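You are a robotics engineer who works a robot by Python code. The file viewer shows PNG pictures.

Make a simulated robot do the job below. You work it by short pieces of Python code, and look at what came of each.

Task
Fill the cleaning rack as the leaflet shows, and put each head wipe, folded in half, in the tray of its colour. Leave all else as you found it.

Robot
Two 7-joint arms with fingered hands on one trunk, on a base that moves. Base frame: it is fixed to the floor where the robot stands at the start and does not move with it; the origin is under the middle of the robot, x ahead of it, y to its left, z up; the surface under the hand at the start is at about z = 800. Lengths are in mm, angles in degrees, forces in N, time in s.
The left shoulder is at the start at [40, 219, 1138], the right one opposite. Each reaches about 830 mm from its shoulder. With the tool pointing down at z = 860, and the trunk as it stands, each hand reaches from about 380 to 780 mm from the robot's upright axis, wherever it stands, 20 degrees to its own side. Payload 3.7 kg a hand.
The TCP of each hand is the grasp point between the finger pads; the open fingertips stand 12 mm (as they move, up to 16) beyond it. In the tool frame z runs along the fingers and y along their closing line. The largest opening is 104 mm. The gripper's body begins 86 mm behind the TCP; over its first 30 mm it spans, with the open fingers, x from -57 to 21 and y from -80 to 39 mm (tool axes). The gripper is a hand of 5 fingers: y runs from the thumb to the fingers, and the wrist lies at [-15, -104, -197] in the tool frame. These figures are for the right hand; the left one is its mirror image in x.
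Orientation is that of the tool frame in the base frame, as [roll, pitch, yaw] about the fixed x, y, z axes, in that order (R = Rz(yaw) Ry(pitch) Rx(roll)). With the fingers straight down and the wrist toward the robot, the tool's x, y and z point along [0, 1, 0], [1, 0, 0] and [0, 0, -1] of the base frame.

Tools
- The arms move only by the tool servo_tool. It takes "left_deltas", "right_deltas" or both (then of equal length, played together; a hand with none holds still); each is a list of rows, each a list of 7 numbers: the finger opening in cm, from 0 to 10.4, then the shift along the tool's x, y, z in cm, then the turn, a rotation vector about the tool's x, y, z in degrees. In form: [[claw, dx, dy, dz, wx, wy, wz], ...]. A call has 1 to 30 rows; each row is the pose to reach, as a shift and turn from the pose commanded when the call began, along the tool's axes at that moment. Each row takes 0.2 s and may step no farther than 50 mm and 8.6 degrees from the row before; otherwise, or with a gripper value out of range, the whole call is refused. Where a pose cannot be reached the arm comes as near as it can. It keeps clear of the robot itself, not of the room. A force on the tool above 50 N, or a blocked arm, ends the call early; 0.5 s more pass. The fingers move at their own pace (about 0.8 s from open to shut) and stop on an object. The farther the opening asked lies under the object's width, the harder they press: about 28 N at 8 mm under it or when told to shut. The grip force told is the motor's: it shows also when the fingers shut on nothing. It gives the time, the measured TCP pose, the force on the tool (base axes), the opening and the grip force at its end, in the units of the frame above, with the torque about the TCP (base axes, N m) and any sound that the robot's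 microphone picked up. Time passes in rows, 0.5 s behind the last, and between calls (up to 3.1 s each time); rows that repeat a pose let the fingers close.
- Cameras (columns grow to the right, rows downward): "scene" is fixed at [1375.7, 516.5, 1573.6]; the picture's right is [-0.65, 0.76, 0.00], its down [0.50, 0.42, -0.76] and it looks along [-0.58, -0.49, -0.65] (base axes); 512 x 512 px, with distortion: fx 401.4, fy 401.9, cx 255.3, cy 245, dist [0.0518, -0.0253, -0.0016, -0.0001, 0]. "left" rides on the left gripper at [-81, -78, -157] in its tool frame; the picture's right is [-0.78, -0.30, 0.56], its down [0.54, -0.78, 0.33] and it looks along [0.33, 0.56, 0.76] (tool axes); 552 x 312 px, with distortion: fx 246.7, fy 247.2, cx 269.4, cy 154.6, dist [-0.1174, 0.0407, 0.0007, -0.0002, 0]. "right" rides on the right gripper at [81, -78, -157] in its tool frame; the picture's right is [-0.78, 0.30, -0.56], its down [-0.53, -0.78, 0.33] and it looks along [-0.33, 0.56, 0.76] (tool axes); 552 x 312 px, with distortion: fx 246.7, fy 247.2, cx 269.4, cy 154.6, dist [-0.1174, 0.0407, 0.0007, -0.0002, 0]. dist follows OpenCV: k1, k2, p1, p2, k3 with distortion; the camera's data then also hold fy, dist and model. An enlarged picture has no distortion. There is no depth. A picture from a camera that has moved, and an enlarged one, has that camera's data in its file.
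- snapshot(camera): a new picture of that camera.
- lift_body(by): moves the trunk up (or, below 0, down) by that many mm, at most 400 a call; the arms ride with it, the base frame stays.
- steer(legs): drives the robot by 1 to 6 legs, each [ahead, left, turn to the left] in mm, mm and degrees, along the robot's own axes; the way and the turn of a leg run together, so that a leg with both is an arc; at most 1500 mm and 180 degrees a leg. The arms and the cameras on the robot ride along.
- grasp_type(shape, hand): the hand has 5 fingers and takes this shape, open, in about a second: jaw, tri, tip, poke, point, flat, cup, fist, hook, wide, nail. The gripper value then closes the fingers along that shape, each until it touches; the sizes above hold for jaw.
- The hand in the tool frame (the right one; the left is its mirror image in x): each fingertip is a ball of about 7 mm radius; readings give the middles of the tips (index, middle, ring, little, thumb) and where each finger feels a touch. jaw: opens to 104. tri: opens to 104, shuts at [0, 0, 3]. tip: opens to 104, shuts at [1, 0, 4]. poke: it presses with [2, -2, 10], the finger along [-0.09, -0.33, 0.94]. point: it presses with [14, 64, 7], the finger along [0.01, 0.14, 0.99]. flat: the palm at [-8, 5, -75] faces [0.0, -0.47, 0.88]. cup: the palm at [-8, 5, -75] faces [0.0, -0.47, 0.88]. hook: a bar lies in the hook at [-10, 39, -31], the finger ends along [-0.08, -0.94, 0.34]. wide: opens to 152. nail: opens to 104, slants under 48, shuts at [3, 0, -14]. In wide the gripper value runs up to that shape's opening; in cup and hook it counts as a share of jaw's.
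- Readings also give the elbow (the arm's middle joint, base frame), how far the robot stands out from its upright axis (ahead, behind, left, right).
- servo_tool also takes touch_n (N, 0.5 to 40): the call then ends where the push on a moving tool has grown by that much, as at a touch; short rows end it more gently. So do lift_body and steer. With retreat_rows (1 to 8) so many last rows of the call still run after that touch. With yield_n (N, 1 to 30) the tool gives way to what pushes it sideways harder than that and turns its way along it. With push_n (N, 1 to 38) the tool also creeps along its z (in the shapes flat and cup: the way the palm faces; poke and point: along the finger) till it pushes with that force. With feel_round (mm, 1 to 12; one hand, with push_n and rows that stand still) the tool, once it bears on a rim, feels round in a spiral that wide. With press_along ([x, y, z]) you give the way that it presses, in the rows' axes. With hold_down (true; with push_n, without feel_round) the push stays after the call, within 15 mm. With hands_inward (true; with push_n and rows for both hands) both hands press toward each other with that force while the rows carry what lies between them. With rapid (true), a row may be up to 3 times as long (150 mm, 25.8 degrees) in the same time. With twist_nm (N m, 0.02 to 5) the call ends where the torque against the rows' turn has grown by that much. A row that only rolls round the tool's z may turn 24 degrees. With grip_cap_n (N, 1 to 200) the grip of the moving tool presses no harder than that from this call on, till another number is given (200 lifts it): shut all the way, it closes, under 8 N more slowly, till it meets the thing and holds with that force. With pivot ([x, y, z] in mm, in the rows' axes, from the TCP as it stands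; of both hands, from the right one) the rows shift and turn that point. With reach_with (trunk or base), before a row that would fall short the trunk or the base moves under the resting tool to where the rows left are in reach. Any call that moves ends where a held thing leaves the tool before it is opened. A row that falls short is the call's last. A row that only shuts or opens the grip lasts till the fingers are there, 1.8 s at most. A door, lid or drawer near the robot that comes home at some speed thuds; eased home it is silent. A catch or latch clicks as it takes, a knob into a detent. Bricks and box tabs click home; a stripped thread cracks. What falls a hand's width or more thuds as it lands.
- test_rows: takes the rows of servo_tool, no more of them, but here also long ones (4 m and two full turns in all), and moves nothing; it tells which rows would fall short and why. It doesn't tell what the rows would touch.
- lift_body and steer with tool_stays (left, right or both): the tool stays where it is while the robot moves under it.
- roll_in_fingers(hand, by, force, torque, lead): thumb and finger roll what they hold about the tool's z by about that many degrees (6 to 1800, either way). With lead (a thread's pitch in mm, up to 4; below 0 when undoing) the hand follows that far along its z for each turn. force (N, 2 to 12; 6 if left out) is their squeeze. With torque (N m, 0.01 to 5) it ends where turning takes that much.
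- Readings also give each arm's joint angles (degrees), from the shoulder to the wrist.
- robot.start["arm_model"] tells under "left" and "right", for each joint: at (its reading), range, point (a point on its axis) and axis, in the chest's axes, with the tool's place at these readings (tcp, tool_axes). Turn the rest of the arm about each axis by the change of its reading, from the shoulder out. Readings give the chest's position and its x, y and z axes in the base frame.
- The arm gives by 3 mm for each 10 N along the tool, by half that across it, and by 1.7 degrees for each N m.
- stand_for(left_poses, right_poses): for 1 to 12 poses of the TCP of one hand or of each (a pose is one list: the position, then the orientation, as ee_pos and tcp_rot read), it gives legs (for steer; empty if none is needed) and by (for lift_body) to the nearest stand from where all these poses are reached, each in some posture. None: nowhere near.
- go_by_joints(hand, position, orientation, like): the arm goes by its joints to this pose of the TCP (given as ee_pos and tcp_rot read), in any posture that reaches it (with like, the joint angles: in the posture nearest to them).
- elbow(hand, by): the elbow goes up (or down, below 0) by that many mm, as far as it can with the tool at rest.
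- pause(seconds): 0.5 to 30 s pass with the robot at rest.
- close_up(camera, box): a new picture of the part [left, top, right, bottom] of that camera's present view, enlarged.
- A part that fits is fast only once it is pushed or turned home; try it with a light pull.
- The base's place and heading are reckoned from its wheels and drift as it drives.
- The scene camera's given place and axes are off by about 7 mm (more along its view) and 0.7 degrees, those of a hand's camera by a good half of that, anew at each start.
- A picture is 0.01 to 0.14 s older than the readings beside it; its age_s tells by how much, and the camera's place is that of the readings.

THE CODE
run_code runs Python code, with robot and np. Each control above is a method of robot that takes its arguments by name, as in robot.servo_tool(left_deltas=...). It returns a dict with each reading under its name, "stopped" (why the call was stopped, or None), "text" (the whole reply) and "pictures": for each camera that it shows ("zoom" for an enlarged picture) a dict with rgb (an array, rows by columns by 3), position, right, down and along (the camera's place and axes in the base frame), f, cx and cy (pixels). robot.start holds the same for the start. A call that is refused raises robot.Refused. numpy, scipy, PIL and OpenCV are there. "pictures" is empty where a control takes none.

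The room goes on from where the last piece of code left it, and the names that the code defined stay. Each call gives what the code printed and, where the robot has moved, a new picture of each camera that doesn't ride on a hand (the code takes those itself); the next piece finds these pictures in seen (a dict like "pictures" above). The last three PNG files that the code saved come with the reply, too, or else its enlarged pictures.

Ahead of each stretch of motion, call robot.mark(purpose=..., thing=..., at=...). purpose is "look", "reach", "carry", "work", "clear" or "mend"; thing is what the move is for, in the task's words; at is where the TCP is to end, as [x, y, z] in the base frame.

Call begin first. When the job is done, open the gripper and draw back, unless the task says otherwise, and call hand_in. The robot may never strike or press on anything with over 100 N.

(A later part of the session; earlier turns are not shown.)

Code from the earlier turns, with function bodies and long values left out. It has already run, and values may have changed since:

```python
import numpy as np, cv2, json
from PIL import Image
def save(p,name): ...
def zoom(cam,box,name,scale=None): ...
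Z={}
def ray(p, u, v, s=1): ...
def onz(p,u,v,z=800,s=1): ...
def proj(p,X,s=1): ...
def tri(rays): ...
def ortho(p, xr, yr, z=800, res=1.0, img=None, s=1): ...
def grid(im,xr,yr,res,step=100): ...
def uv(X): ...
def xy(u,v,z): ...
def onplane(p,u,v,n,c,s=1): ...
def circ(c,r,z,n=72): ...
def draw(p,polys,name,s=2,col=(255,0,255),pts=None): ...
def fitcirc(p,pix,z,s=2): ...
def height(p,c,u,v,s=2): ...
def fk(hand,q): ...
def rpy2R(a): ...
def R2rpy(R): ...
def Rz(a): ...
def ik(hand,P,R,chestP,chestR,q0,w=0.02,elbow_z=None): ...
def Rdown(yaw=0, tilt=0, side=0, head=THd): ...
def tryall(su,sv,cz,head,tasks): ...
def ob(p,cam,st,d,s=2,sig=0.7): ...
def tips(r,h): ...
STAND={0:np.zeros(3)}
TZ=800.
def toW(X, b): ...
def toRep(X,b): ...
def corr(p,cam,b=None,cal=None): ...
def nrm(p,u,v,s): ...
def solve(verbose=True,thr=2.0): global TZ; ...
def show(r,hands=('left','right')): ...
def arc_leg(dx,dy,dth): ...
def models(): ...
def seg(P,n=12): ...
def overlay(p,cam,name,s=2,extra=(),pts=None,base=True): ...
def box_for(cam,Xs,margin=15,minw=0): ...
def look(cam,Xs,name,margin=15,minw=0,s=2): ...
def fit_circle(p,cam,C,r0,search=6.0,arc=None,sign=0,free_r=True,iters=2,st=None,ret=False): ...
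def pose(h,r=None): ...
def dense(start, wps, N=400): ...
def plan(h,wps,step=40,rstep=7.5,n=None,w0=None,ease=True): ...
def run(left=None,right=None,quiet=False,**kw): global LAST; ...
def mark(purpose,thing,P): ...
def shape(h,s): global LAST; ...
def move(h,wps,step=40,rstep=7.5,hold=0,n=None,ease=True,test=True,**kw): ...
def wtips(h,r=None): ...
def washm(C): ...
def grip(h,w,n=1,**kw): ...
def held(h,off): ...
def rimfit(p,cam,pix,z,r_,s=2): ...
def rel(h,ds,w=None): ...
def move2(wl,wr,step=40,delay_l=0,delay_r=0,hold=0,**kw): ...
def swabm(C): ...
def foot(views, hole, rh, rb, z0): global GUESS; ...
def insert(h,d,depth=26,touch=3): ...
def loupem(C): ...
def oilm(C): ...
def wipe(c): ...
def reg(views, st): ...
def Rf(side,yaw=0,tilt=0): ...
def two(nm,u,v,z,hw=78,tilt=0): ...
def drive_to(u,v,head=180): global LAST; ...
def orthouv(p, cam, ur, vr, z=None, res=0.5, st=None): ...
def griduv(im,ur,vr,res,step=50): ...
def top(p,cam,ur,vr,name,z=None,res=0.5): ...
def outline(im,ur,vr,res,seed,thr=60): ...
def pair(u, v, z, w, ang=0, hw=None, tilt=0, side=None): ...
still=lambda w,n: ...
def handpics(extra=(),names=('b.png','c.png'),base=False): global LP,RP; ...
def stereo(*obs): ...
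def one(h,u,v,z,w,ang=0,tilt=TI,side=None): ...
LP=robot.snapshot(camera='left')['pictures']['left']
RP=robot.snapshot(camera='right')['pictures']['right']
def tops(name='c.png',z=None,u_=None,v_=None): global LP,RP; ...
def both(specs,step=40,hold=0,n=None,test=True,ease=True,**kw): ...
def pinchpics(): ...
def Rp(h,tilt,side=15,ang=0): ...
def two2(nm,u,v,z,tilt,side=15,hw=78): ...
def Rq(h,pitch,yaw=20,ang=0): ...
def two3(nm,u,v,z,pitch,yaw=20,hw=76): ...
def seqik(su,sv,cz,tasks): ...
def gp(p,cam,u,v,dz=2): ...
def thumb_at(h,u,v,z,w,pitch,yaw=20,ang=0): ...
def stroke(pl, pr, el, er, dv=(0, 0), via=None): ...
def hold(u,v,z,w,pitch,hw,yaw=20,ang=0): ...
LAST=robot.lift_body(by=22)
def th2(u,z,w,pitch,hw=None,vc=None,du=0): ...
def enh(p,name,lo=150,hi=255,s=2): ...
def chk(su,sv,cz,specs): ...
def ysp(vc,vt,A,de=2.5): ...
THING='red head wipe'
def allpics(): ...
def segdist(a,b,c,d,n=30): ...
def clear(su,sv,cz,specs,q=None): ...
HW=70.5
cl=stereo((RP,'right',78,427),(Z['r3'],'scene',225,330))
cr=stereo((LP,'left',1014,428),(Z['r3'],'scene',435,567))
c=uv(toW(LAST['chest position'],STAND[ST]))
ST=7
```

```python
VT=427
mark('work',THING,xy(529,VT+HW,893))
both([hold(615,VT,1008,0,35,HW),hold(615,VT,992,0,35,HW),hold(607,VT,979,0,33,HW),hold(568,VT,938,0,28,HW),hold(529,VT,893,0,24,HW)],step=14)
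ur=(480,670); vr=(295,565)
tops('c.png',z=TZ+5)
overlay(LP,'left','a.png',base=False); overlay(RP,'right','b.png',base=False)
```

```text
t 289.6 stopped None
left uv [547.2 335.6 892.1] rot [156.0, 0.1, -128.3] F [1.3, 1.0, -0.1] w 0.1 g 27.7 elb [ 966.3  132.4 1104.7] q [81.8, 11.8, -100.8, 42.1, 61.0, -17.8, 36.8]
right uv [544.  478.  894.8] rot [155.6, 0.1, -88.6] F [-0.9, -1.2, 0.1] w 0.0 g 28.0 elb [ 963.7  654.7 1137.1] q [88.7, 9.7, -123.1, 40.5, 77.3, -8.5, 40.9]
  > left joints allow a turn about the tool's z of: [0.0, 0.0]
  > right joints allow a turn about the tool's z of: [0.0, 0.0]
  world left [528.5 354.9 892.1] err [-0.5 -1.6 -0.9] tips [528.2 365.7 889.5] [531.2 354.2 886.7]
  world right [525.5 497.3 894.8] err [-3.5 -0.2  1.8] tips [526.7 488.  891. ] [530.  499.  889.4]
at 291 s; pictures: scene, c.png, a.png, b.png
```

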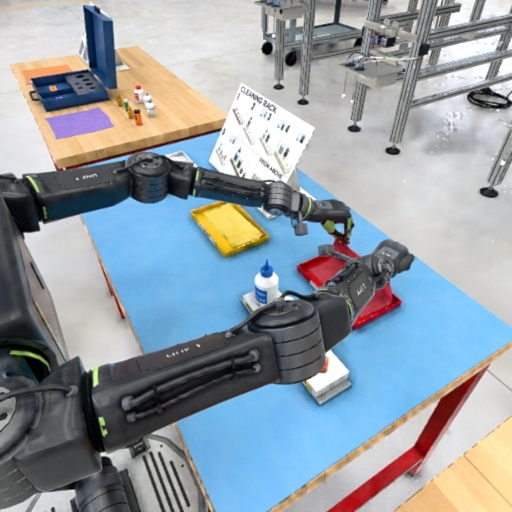

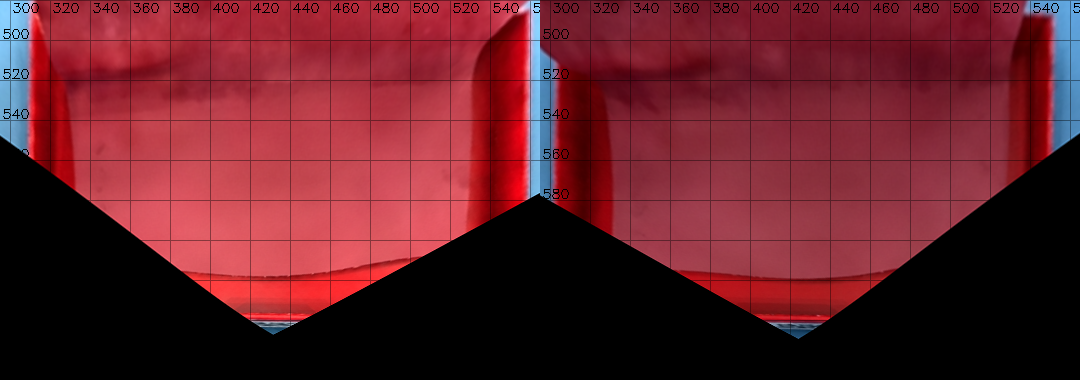

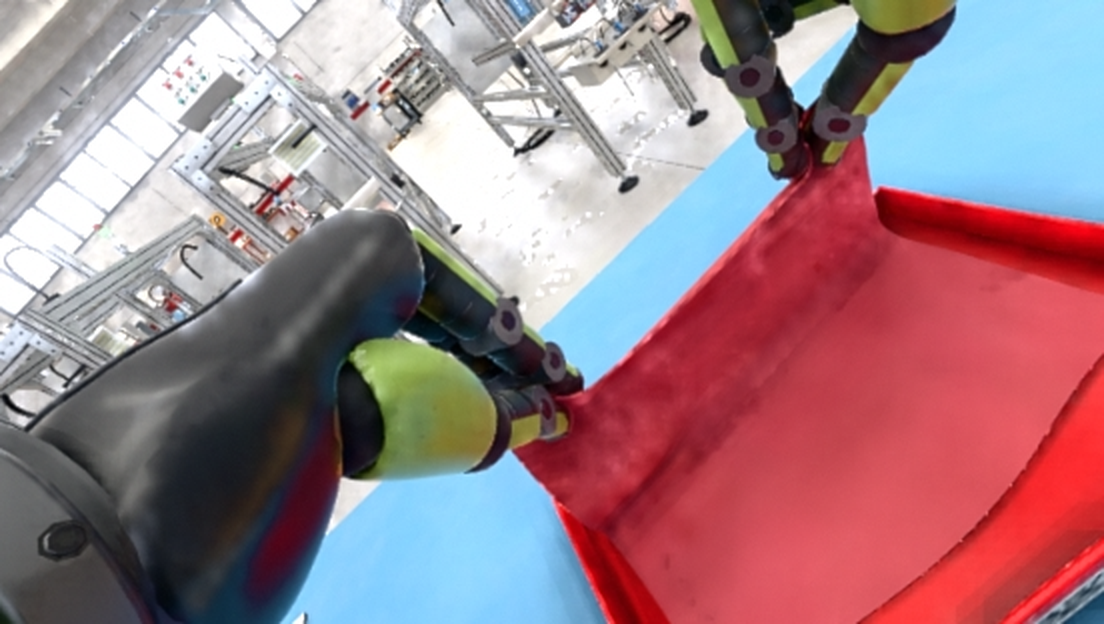

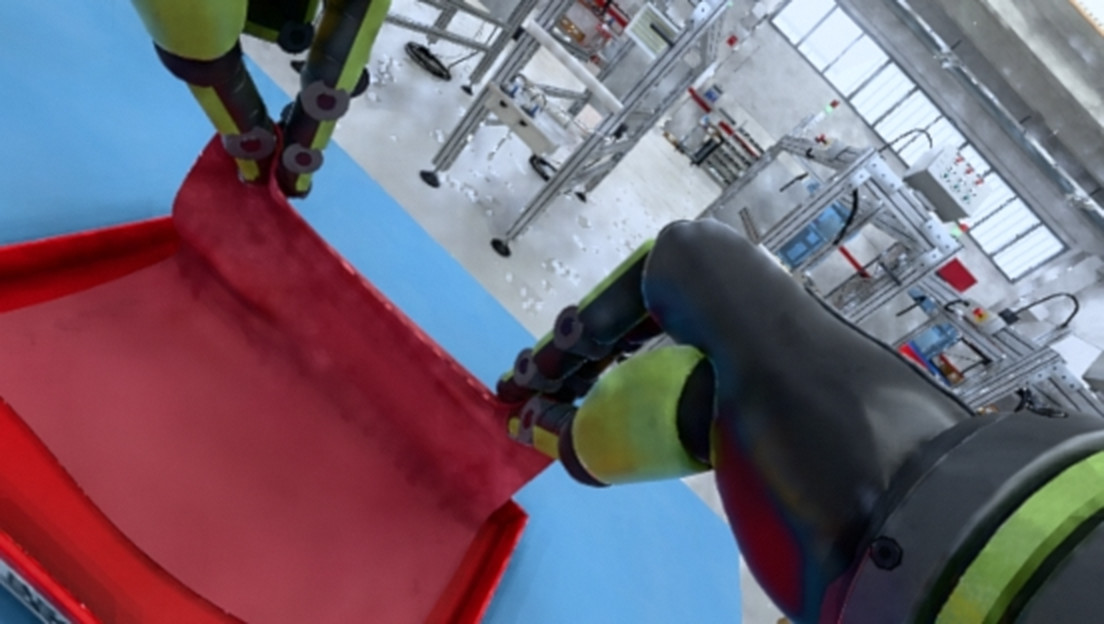

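```python
VT=428.5
mark('work',THING,xy(585,VT+HW,831))
both([hold(558,VT,863,0,15,HW),hold(585,VT,831,0,9,HW)],step=12)
tops('c.png',z=TZ+6)
overlay(LP,'left','a.png',base=False); overlay(RP,'right','b.png',base=False)
```

```text
t 294.5 stopped None
left uv [603.2 339.9 832.3] rot [171.1, -0.1, -128.1] F [0.1, 0.5, 0.3] w 0.1 g 28.3 elb [ 966.1  128.1 1097.2] q [81.2, 12.0, -104.5, 47.5, 70.0, -29.5, 33.2]
right uv [606.4 478.8 831.7] rot [171.1, 0.1, -88.0] F [-0.5, -1.1, -0.5] w 0.0 g 27.7 elb [ 970.9  671.6 1125.1] q [86.2, 12.9, -117.5, 49.1, 81.9, -23.0, 31.8]
  > left joints allow a turn about the tool's z of: [0.0, -60.0]
  > right joints allow a turn about the tool's z of: [0.0, 0.0]
  world left [584.5 359.1 832.3] err [-0.5  1.1  1.3] tips [584.8 369.5 827.7] [587.8 357.9 827.7]
  world right [587.9 498.1 831.7] err [ 2.9 -0.9  0.7] tips [590.2 489.1 827.5] [593.6 500.3 827.8]
at 295 s; pictures: scene, c.png, a.png, b.png
```

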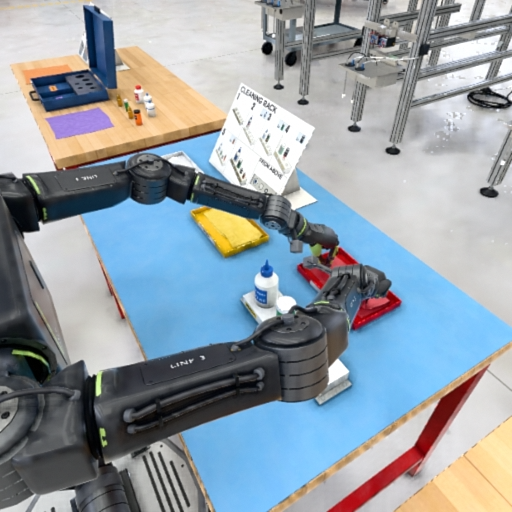

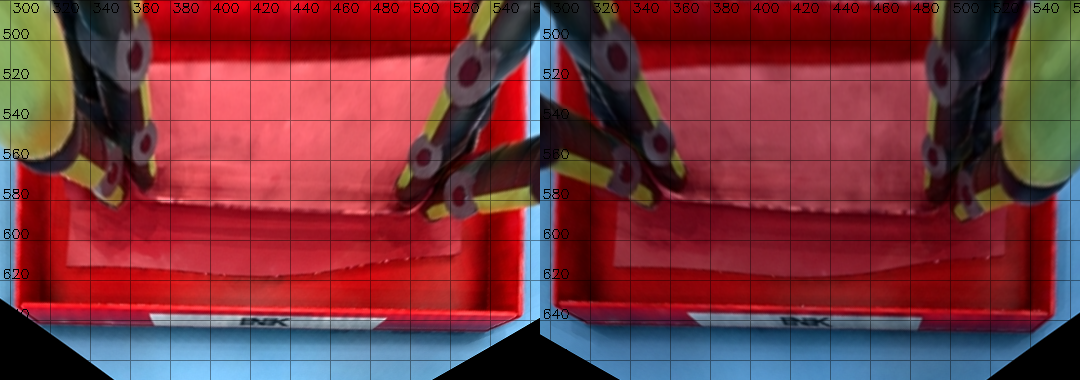

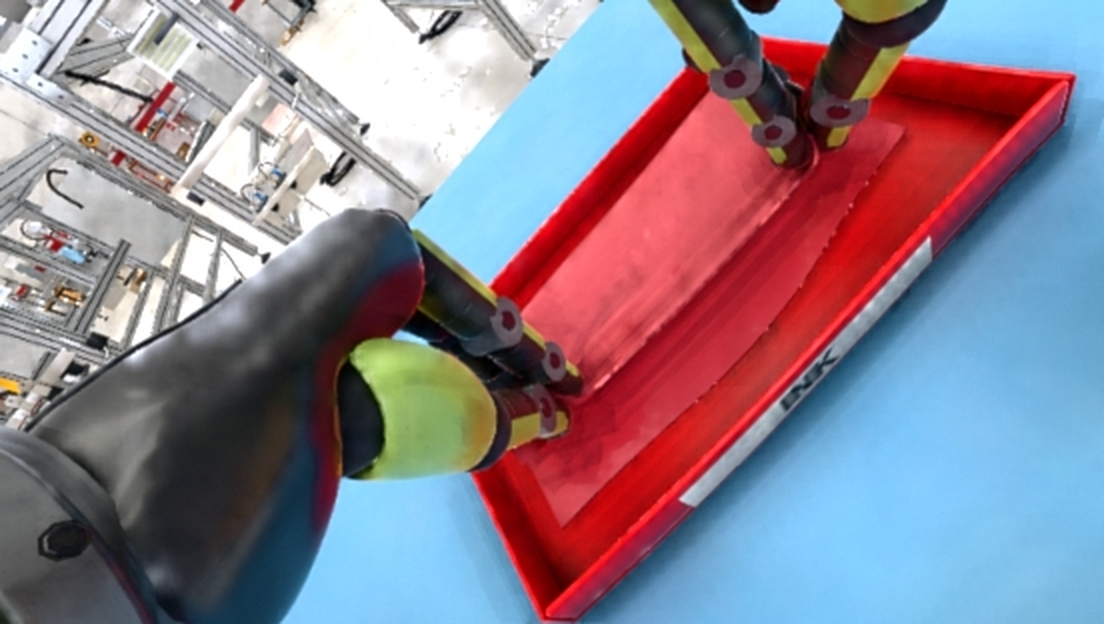

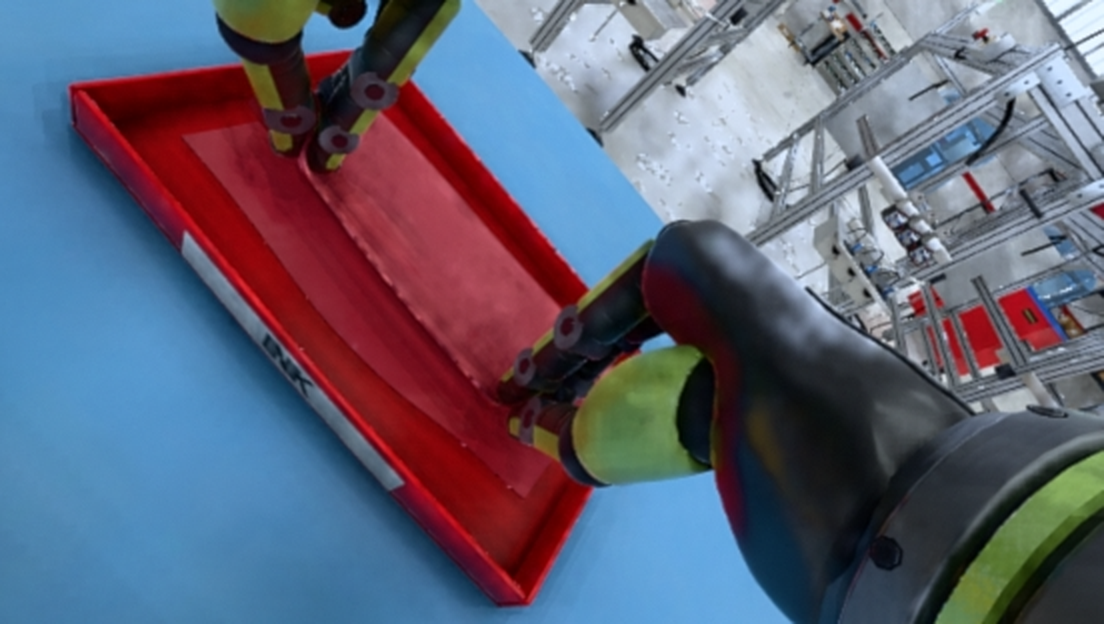

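```python
mark('clear',THING,xy(655,VT+HW,1010))
both([hold(585,VT,830,26,9,HW)],n=2,ease=False,hold=1)
both([hold(601,VT,853,32,9,HW),hold(622,VT,900,34,11,HW),hold(655,VT,1010,40,12,HW+10)],step=24)
tops('c.png',z=TZ+8)
overlay(LP,'left','a.png',base=False); overlay(RP,'right','b.png',base=False)
```

```text
t 296.5 stopped None
left uv [604.  338.6 828.5] rot [171.2, -0.1, -128.2] F [0.3, -0.1, -0.5] w 28.2 g 0.1 elb [ 966.1  131.9 1101.5] q [80.9, 12.1, -104.5, 47.4, 69.9, -29.2, 33.1]
right uv [604.3 480.9 829.8] rot [171.2, 0.1, -88.0] F [-0.6, -0.1, -1.6] w 28.7 g 0.0 elb [ 969.3  670.1 1123.5] q [85.7, 12.8, -116.9, 48.0, 83.0, -23.1, 29.9]
  > left joints allow a turn about the tool's z of: [0.0, -60.0]
  > right joints allow a turn about the tool's z of: [0.0, 0.0]
  world left [585.3 357.8 828.5] err [ 0.3 -0.2 -1.5] tips [568.1 371.7 827.4] [604.6 351.2 822.2]
  world right [585.7 500.1 829.8] err [ 0.7  1.1 -0.2] tips [570.  484.7 828.6] [605.1 507.2 823.2]
t 299.5 stopped None
left uv [ 677.2  327.7 1009.4] rot [167.7, 0.1, -128.4] F [0.2, -0.3, 0.5] w 39.8 g 0.1 elb [ 996.5   35.9 1203.1] q [100.9, 30.2, -101.3, 85.9, 63.8, -47.0, 50.6]
right uv [ 672.7  489.8 1009.3] rot [168.1, -0.1, -88.7] F [0.5, 0.8, -0.2] w 39.6 g 0.0 elb [1009.9  752.4 1252.2] q [112.0, 28.5, -119.0, 85.1, 73.1, -35.6, 52.5]
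  > left joints allow a turn about the tool's z of: [80.0, -110.0]
  > right joints allow a turn about the tool's z of: [120.0, -10.0]
  world left [ 658.5  346.9 1009.4] err [ 3.5 -1.1 -0.6] tips [ 636.9  364.  1010.7] [ 682.7  337.9 1001.4]
  world right [ 654.2  509.  1009.3] err [-0.8 -0.  -0.7] tips [ 632.5  492.1 1010.8] [ 677.5  517.6 1000.9]
at 300 s; pictures: scene, c.png, a.png, b.png
```

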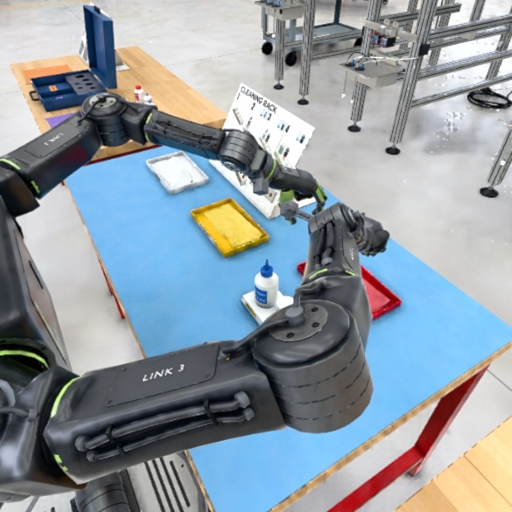

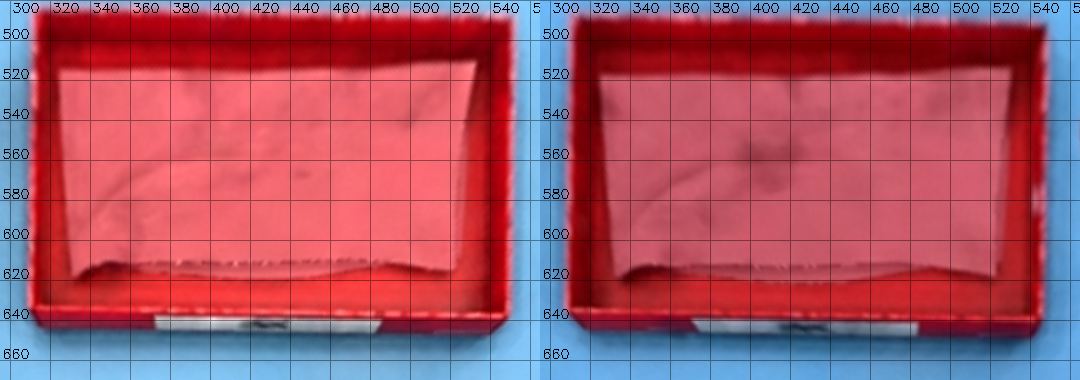

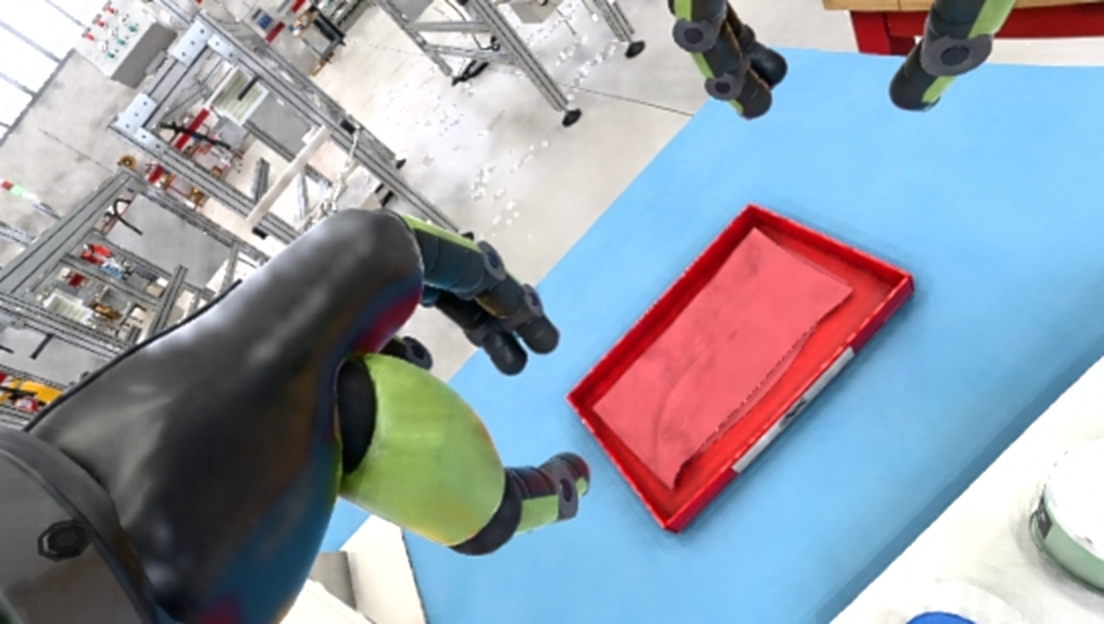

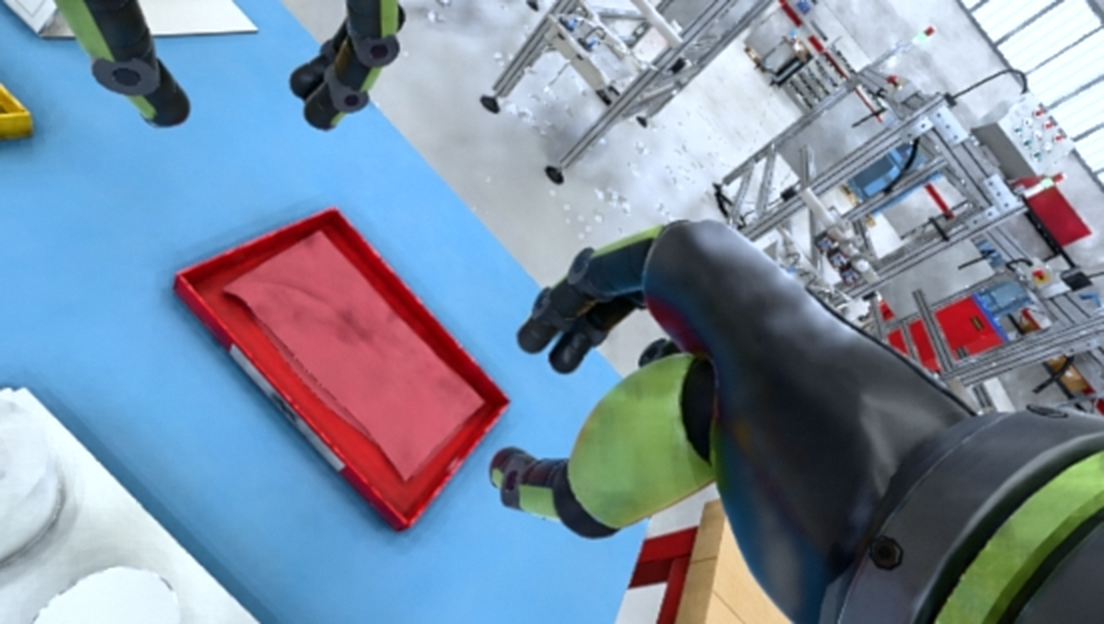

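```python
mark('clear',THING,xy(985,VT+90,1060))
both([hold(715,VT,1060,90,15,90)],step=30)
c=uv(toW(LAST['chest position'],STAND[ST]))
drive_to(c[0]+270,c[1])
Z['f1']=look('scene',[xy(640,-450,800),xy(800,-450,800),xy(800,-200,800),xy(640,-200,800)],'a.png',margin=4)
Z['f2']=look('scene',[xy(490,300,800),xy(840,320,800),xy(840,650,800),xy(490,550,800),xy(786,377,970)],'b.png',margin=8)
Z['f3']=look('scene',[xy(590,-350,800),xy(800,180,800),xy(800,-80,800),xy(430,80,1070),xy(430,-350,1070)],'c.png',margin=8)
```

```text
t 301.6 stopped None
left uv [ 730.8  318.9 1060.3] rot [165.2, 0.3, -128.4] F [0.5, 0.1, 0.4] w 89.9 g 0.1 elb [1021.7   -1.4 1231.9] q [107.6, 37.8, -99.9, 101.4, 62.2, -53.2, 57.6]
right uv [ 732.7  501.  1060.2] rot [165.1, -0.1, -87.8] F [-0.8, -0.1, -0.9] w 89.0 g 0.0 elb [1050.7  797.1 1281.8] q [121.0, 37.4, -118.3, 102.2, 67.8, -40.5, 60.5]
  > left joints allow a turn about the tool's z of: [130.0, -150.0]
  > right joints allow a turn about the tool's z of: [160.0, -20.0]
  world left [ 712.1  338.  1060.3] err [-2.9 -0.5  0.3] tips [ 667.4  363.9 1069.8] [ 758.9  320.5 1044.1]
  world right [ 714.2  520.1 1060.2] err [-0.8  1.6  0.2] tips [ 669.4  494.  1069.5] [ 761.6  536.9 1043.9]
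leg [-269.99156750499867, -2.133887577565125, 0.0]
t 304.1 stopped None
left uv [1011.7  318.6 1061.3] rot [165.0, 0.0, -128.0] F [-0.5, 1.1, 1.0] w 89.9 g 0.2 elb [1303.1    0.6 1227.9] q [107.6, 37.7, -99.9, 101.6, 61.7, -53.3, 57.9]
right uv [1012.3  499.5 1060.1] rot [165.1, -0.2, -87.5] F [0.3, -0.1, -0.7] w 89.0 g 0.1 elb [1324.4  795.2 1281.9] q [121.0, 37.5, -118.3, 102.4, 67.7, -40.5, 60.5]
chest [1576.   416.1 1153.3] [1640.6, -120.9, 161.7]
at 304 s; pictures: scene, a.png, b.png, c.png
```

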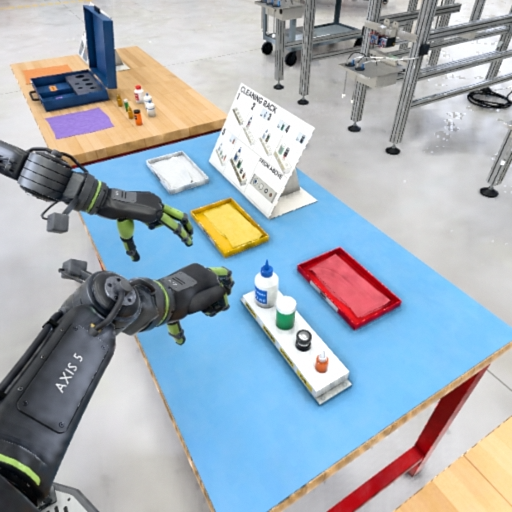

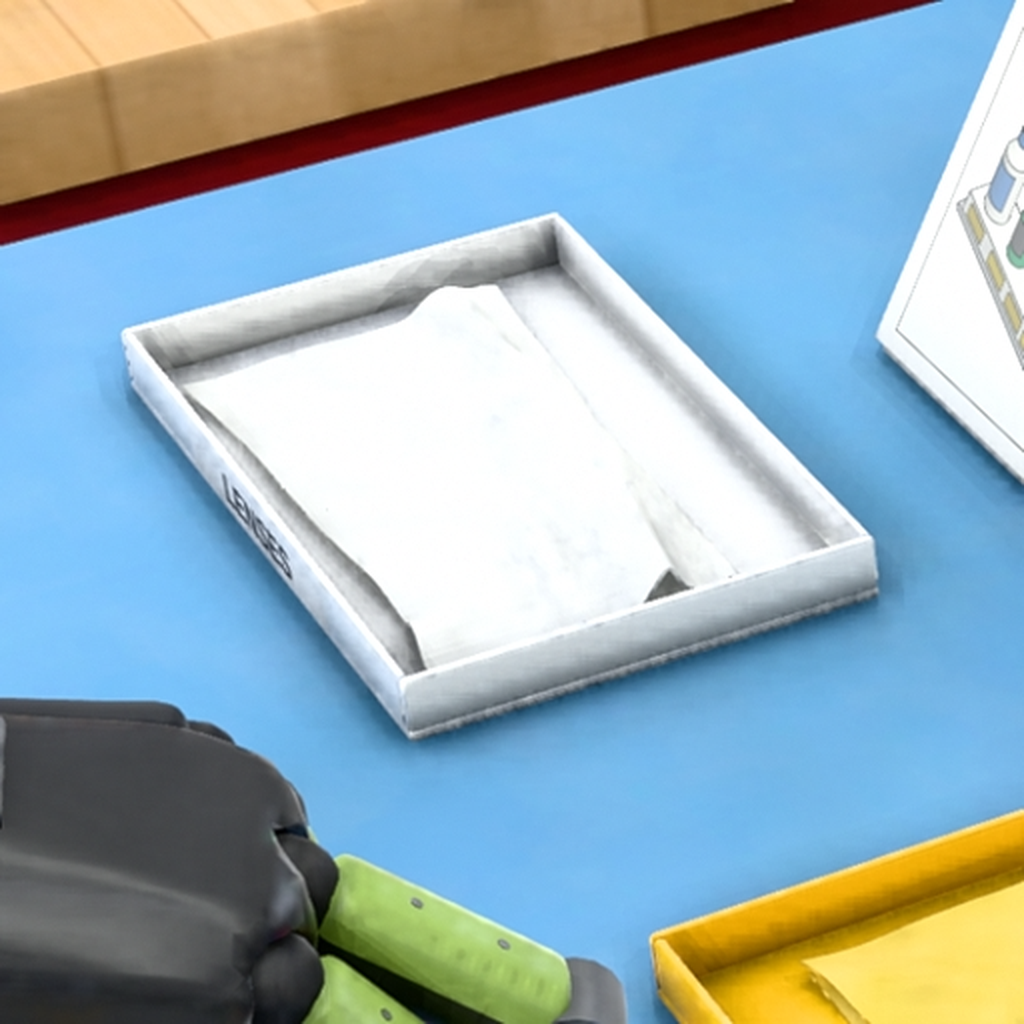

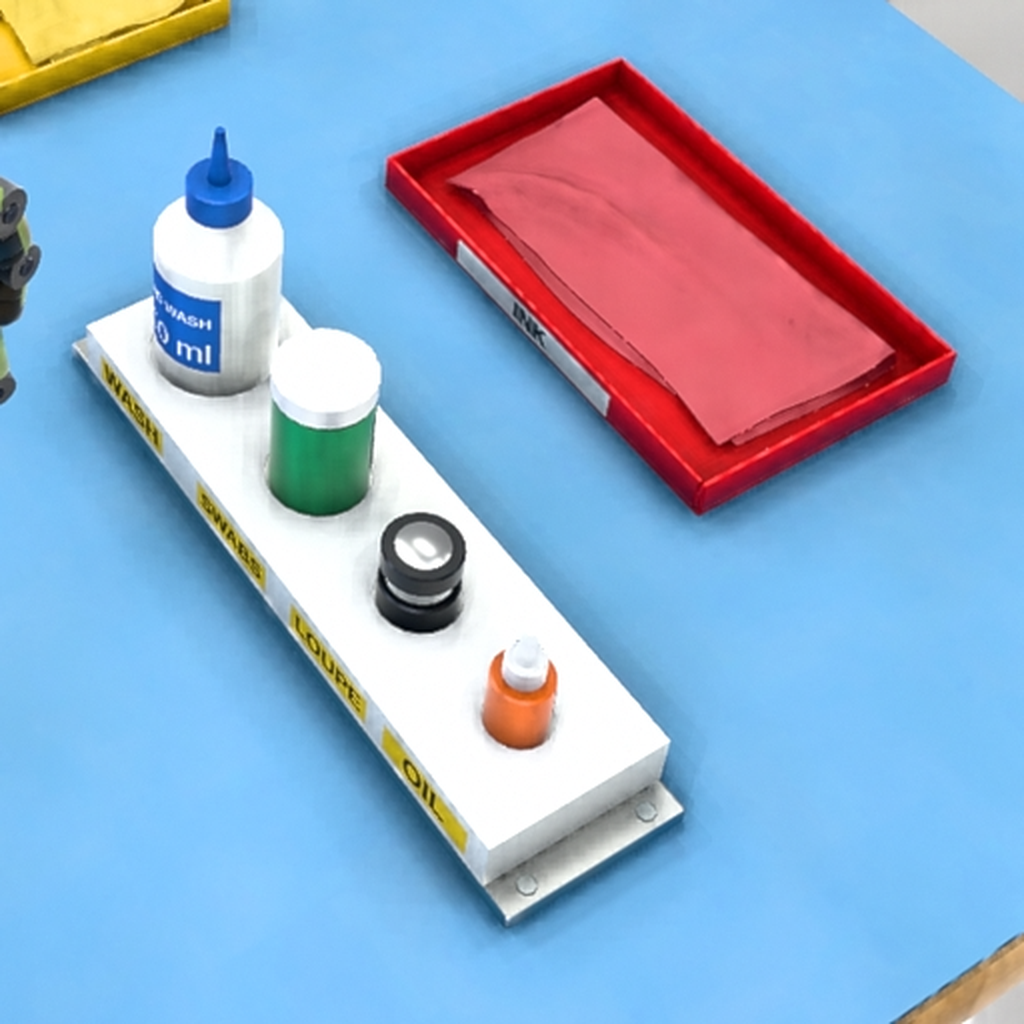

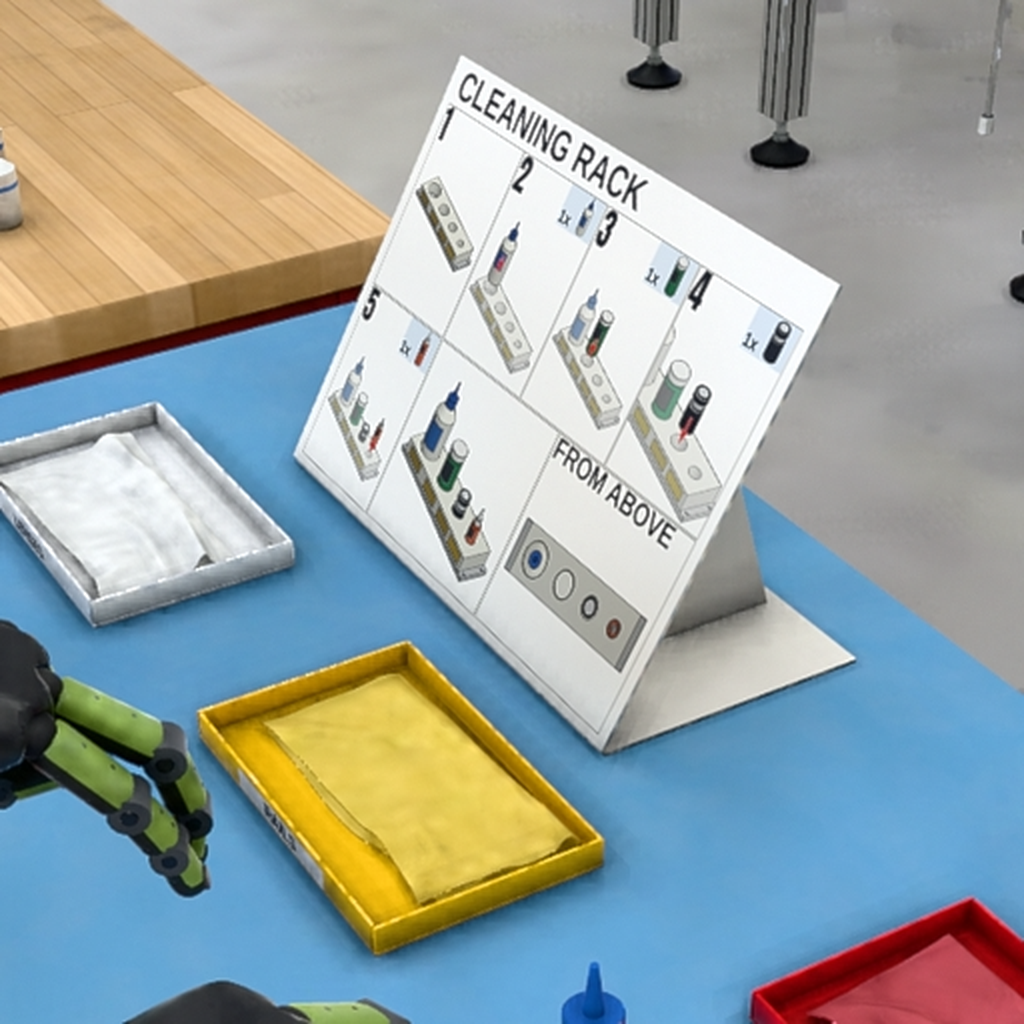

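```python
for nm,px,dz in [('top L corner',(187,387),6),('top mid',(300,505),7),('top R',(426,666),7),('fold L',(498,286),5),('fold mid',(590,415),5),('fold R',(735,574),5)]:
    print(nm,gp(Z['f1'],'scene',*px,dz=dz))
print('tray',[gp(Z['f1'],'scene',*p,dz=20) for p in [(124,330),(556,213),(875,538),(401,680)]])
a=np.asarray(robot.start['pictures']['scene']['rgb']).astype(np.uint8); b=np.asarray(robot.snapshot(camera='scene')['pictures']['scene']['rgb']).astype(np.uint8)
Image.fromarray(np.hstack([a,b])).resize((1536,768),Image.LANCZOS).save('a.png')
p=zoom('scene',[135,135,220,220],'b.png',2)
handpics(names=('x.png','c.png'))
```

```text
top L corner [ 782.2 -423.8  805.4]
top mid [ 778.6 -337.7  806.4]
top R [ 780.3 -236.   806.4]
fold L [ 674.4 -434.1  804.4]
fold mid [ 682.3 -343.9  804.4]
fold R [ 683.3 -237.2  804.4]
tray [array([ 793.1, -442.7,  819.4]), array([ 648.9, -442.1,  819.4]), array([ 649.4, -210.9,  819.4]), array([ 795.2, -213.2,  819.4])]
at 304 s; pictures: b.png, x.png, c.png
```

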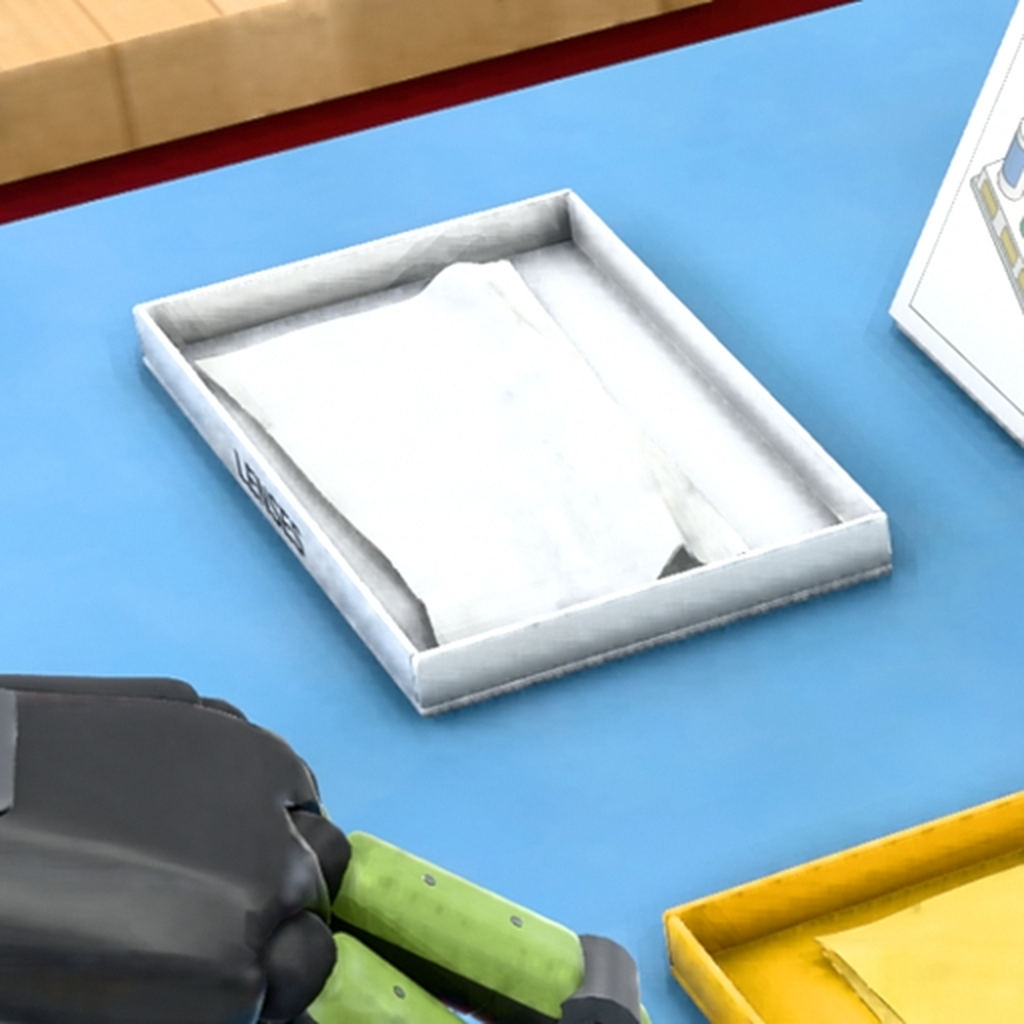

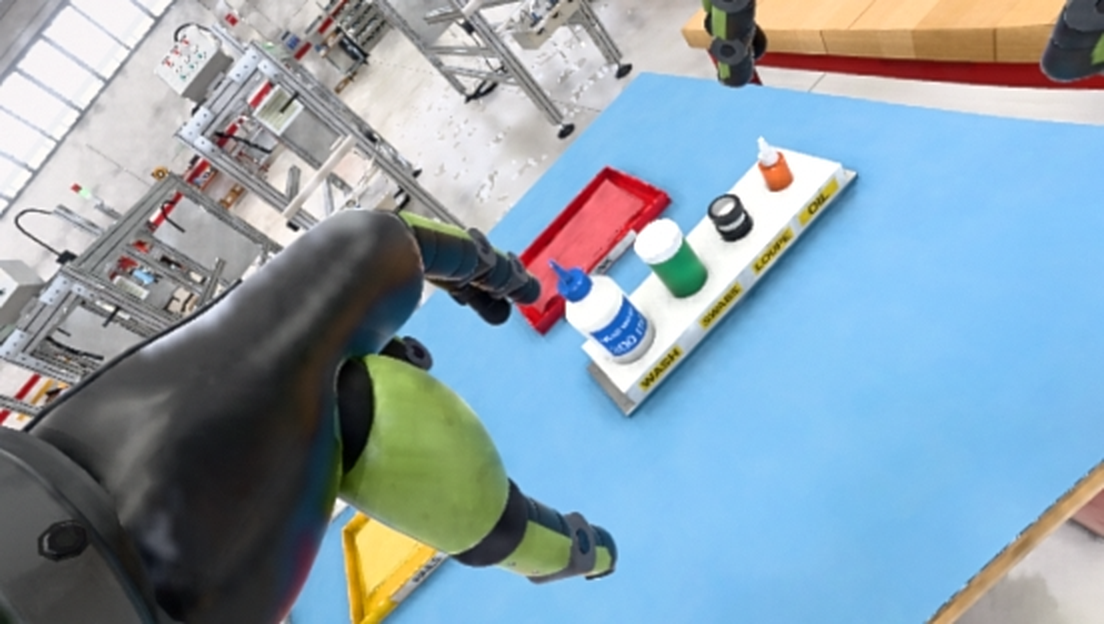

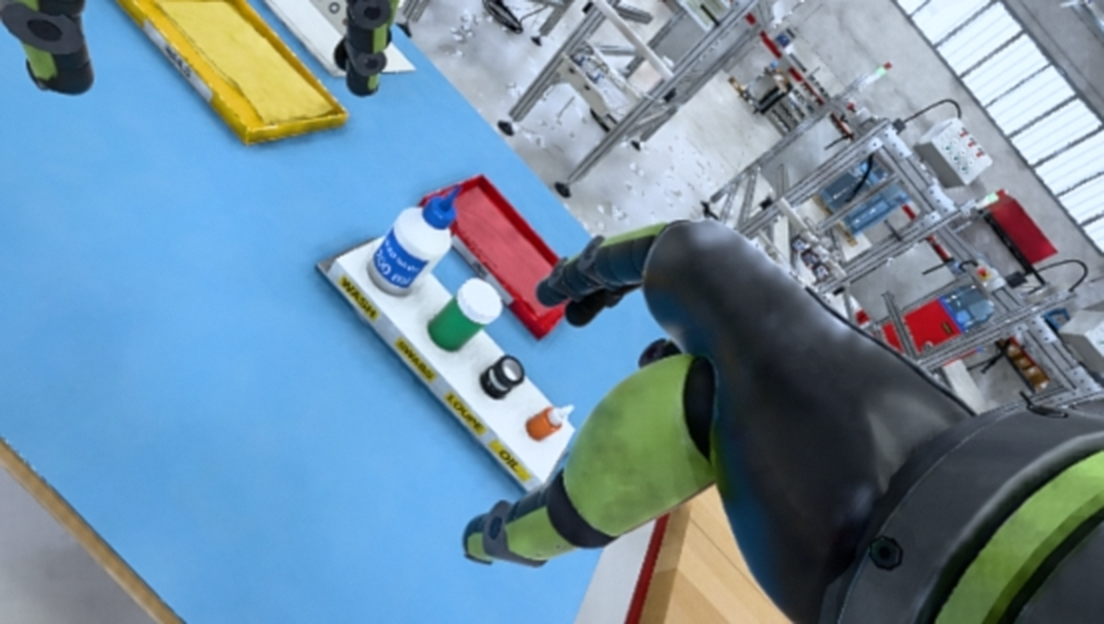

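```python
Image.fromarray(np.hstack([a,b])).resize((1536,768),Image.LANCZOS).save('a.png')
```

```text
at 304 s; pictures: a.png
```

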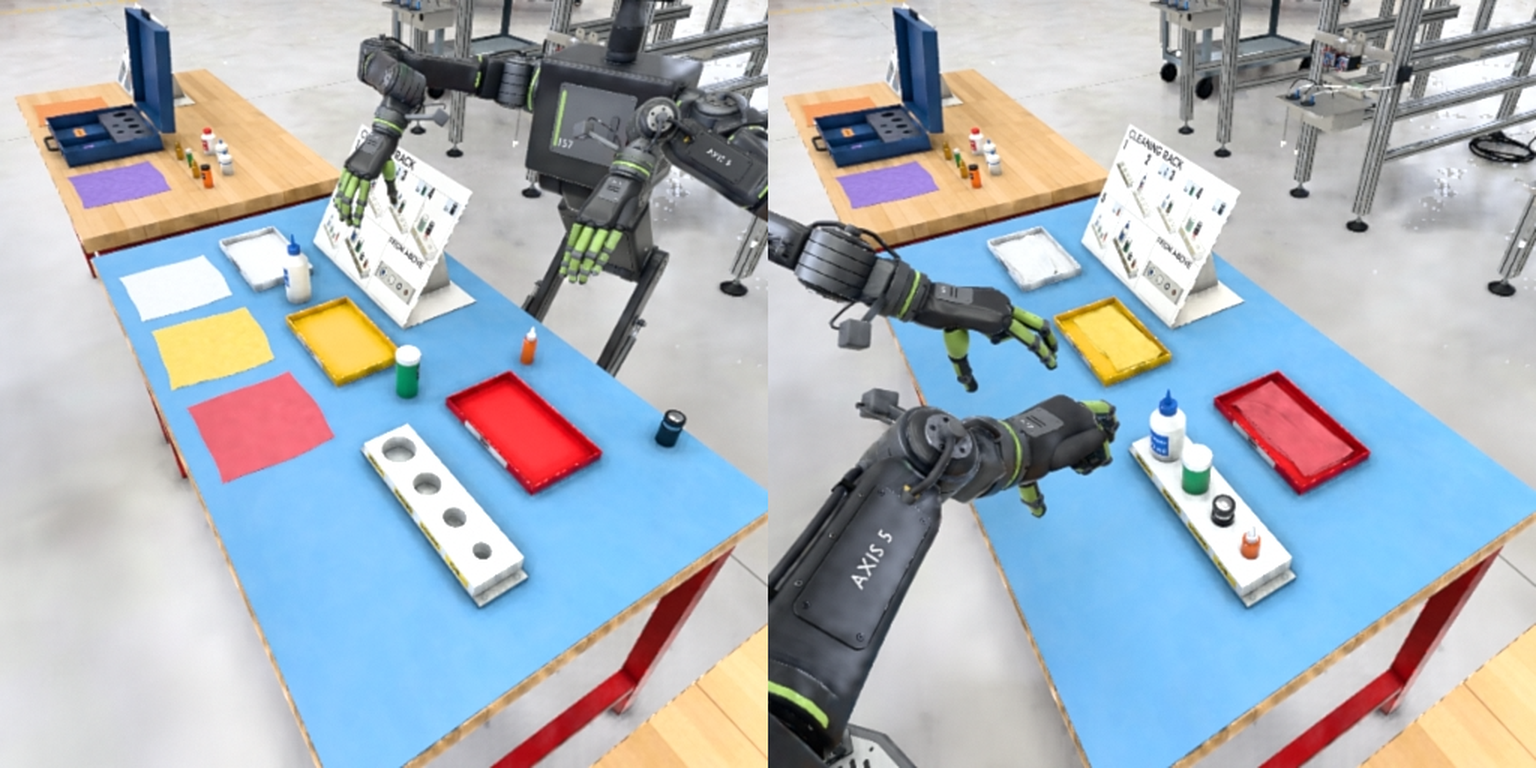

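Request:
hand_in()

```text
Handed in.
```

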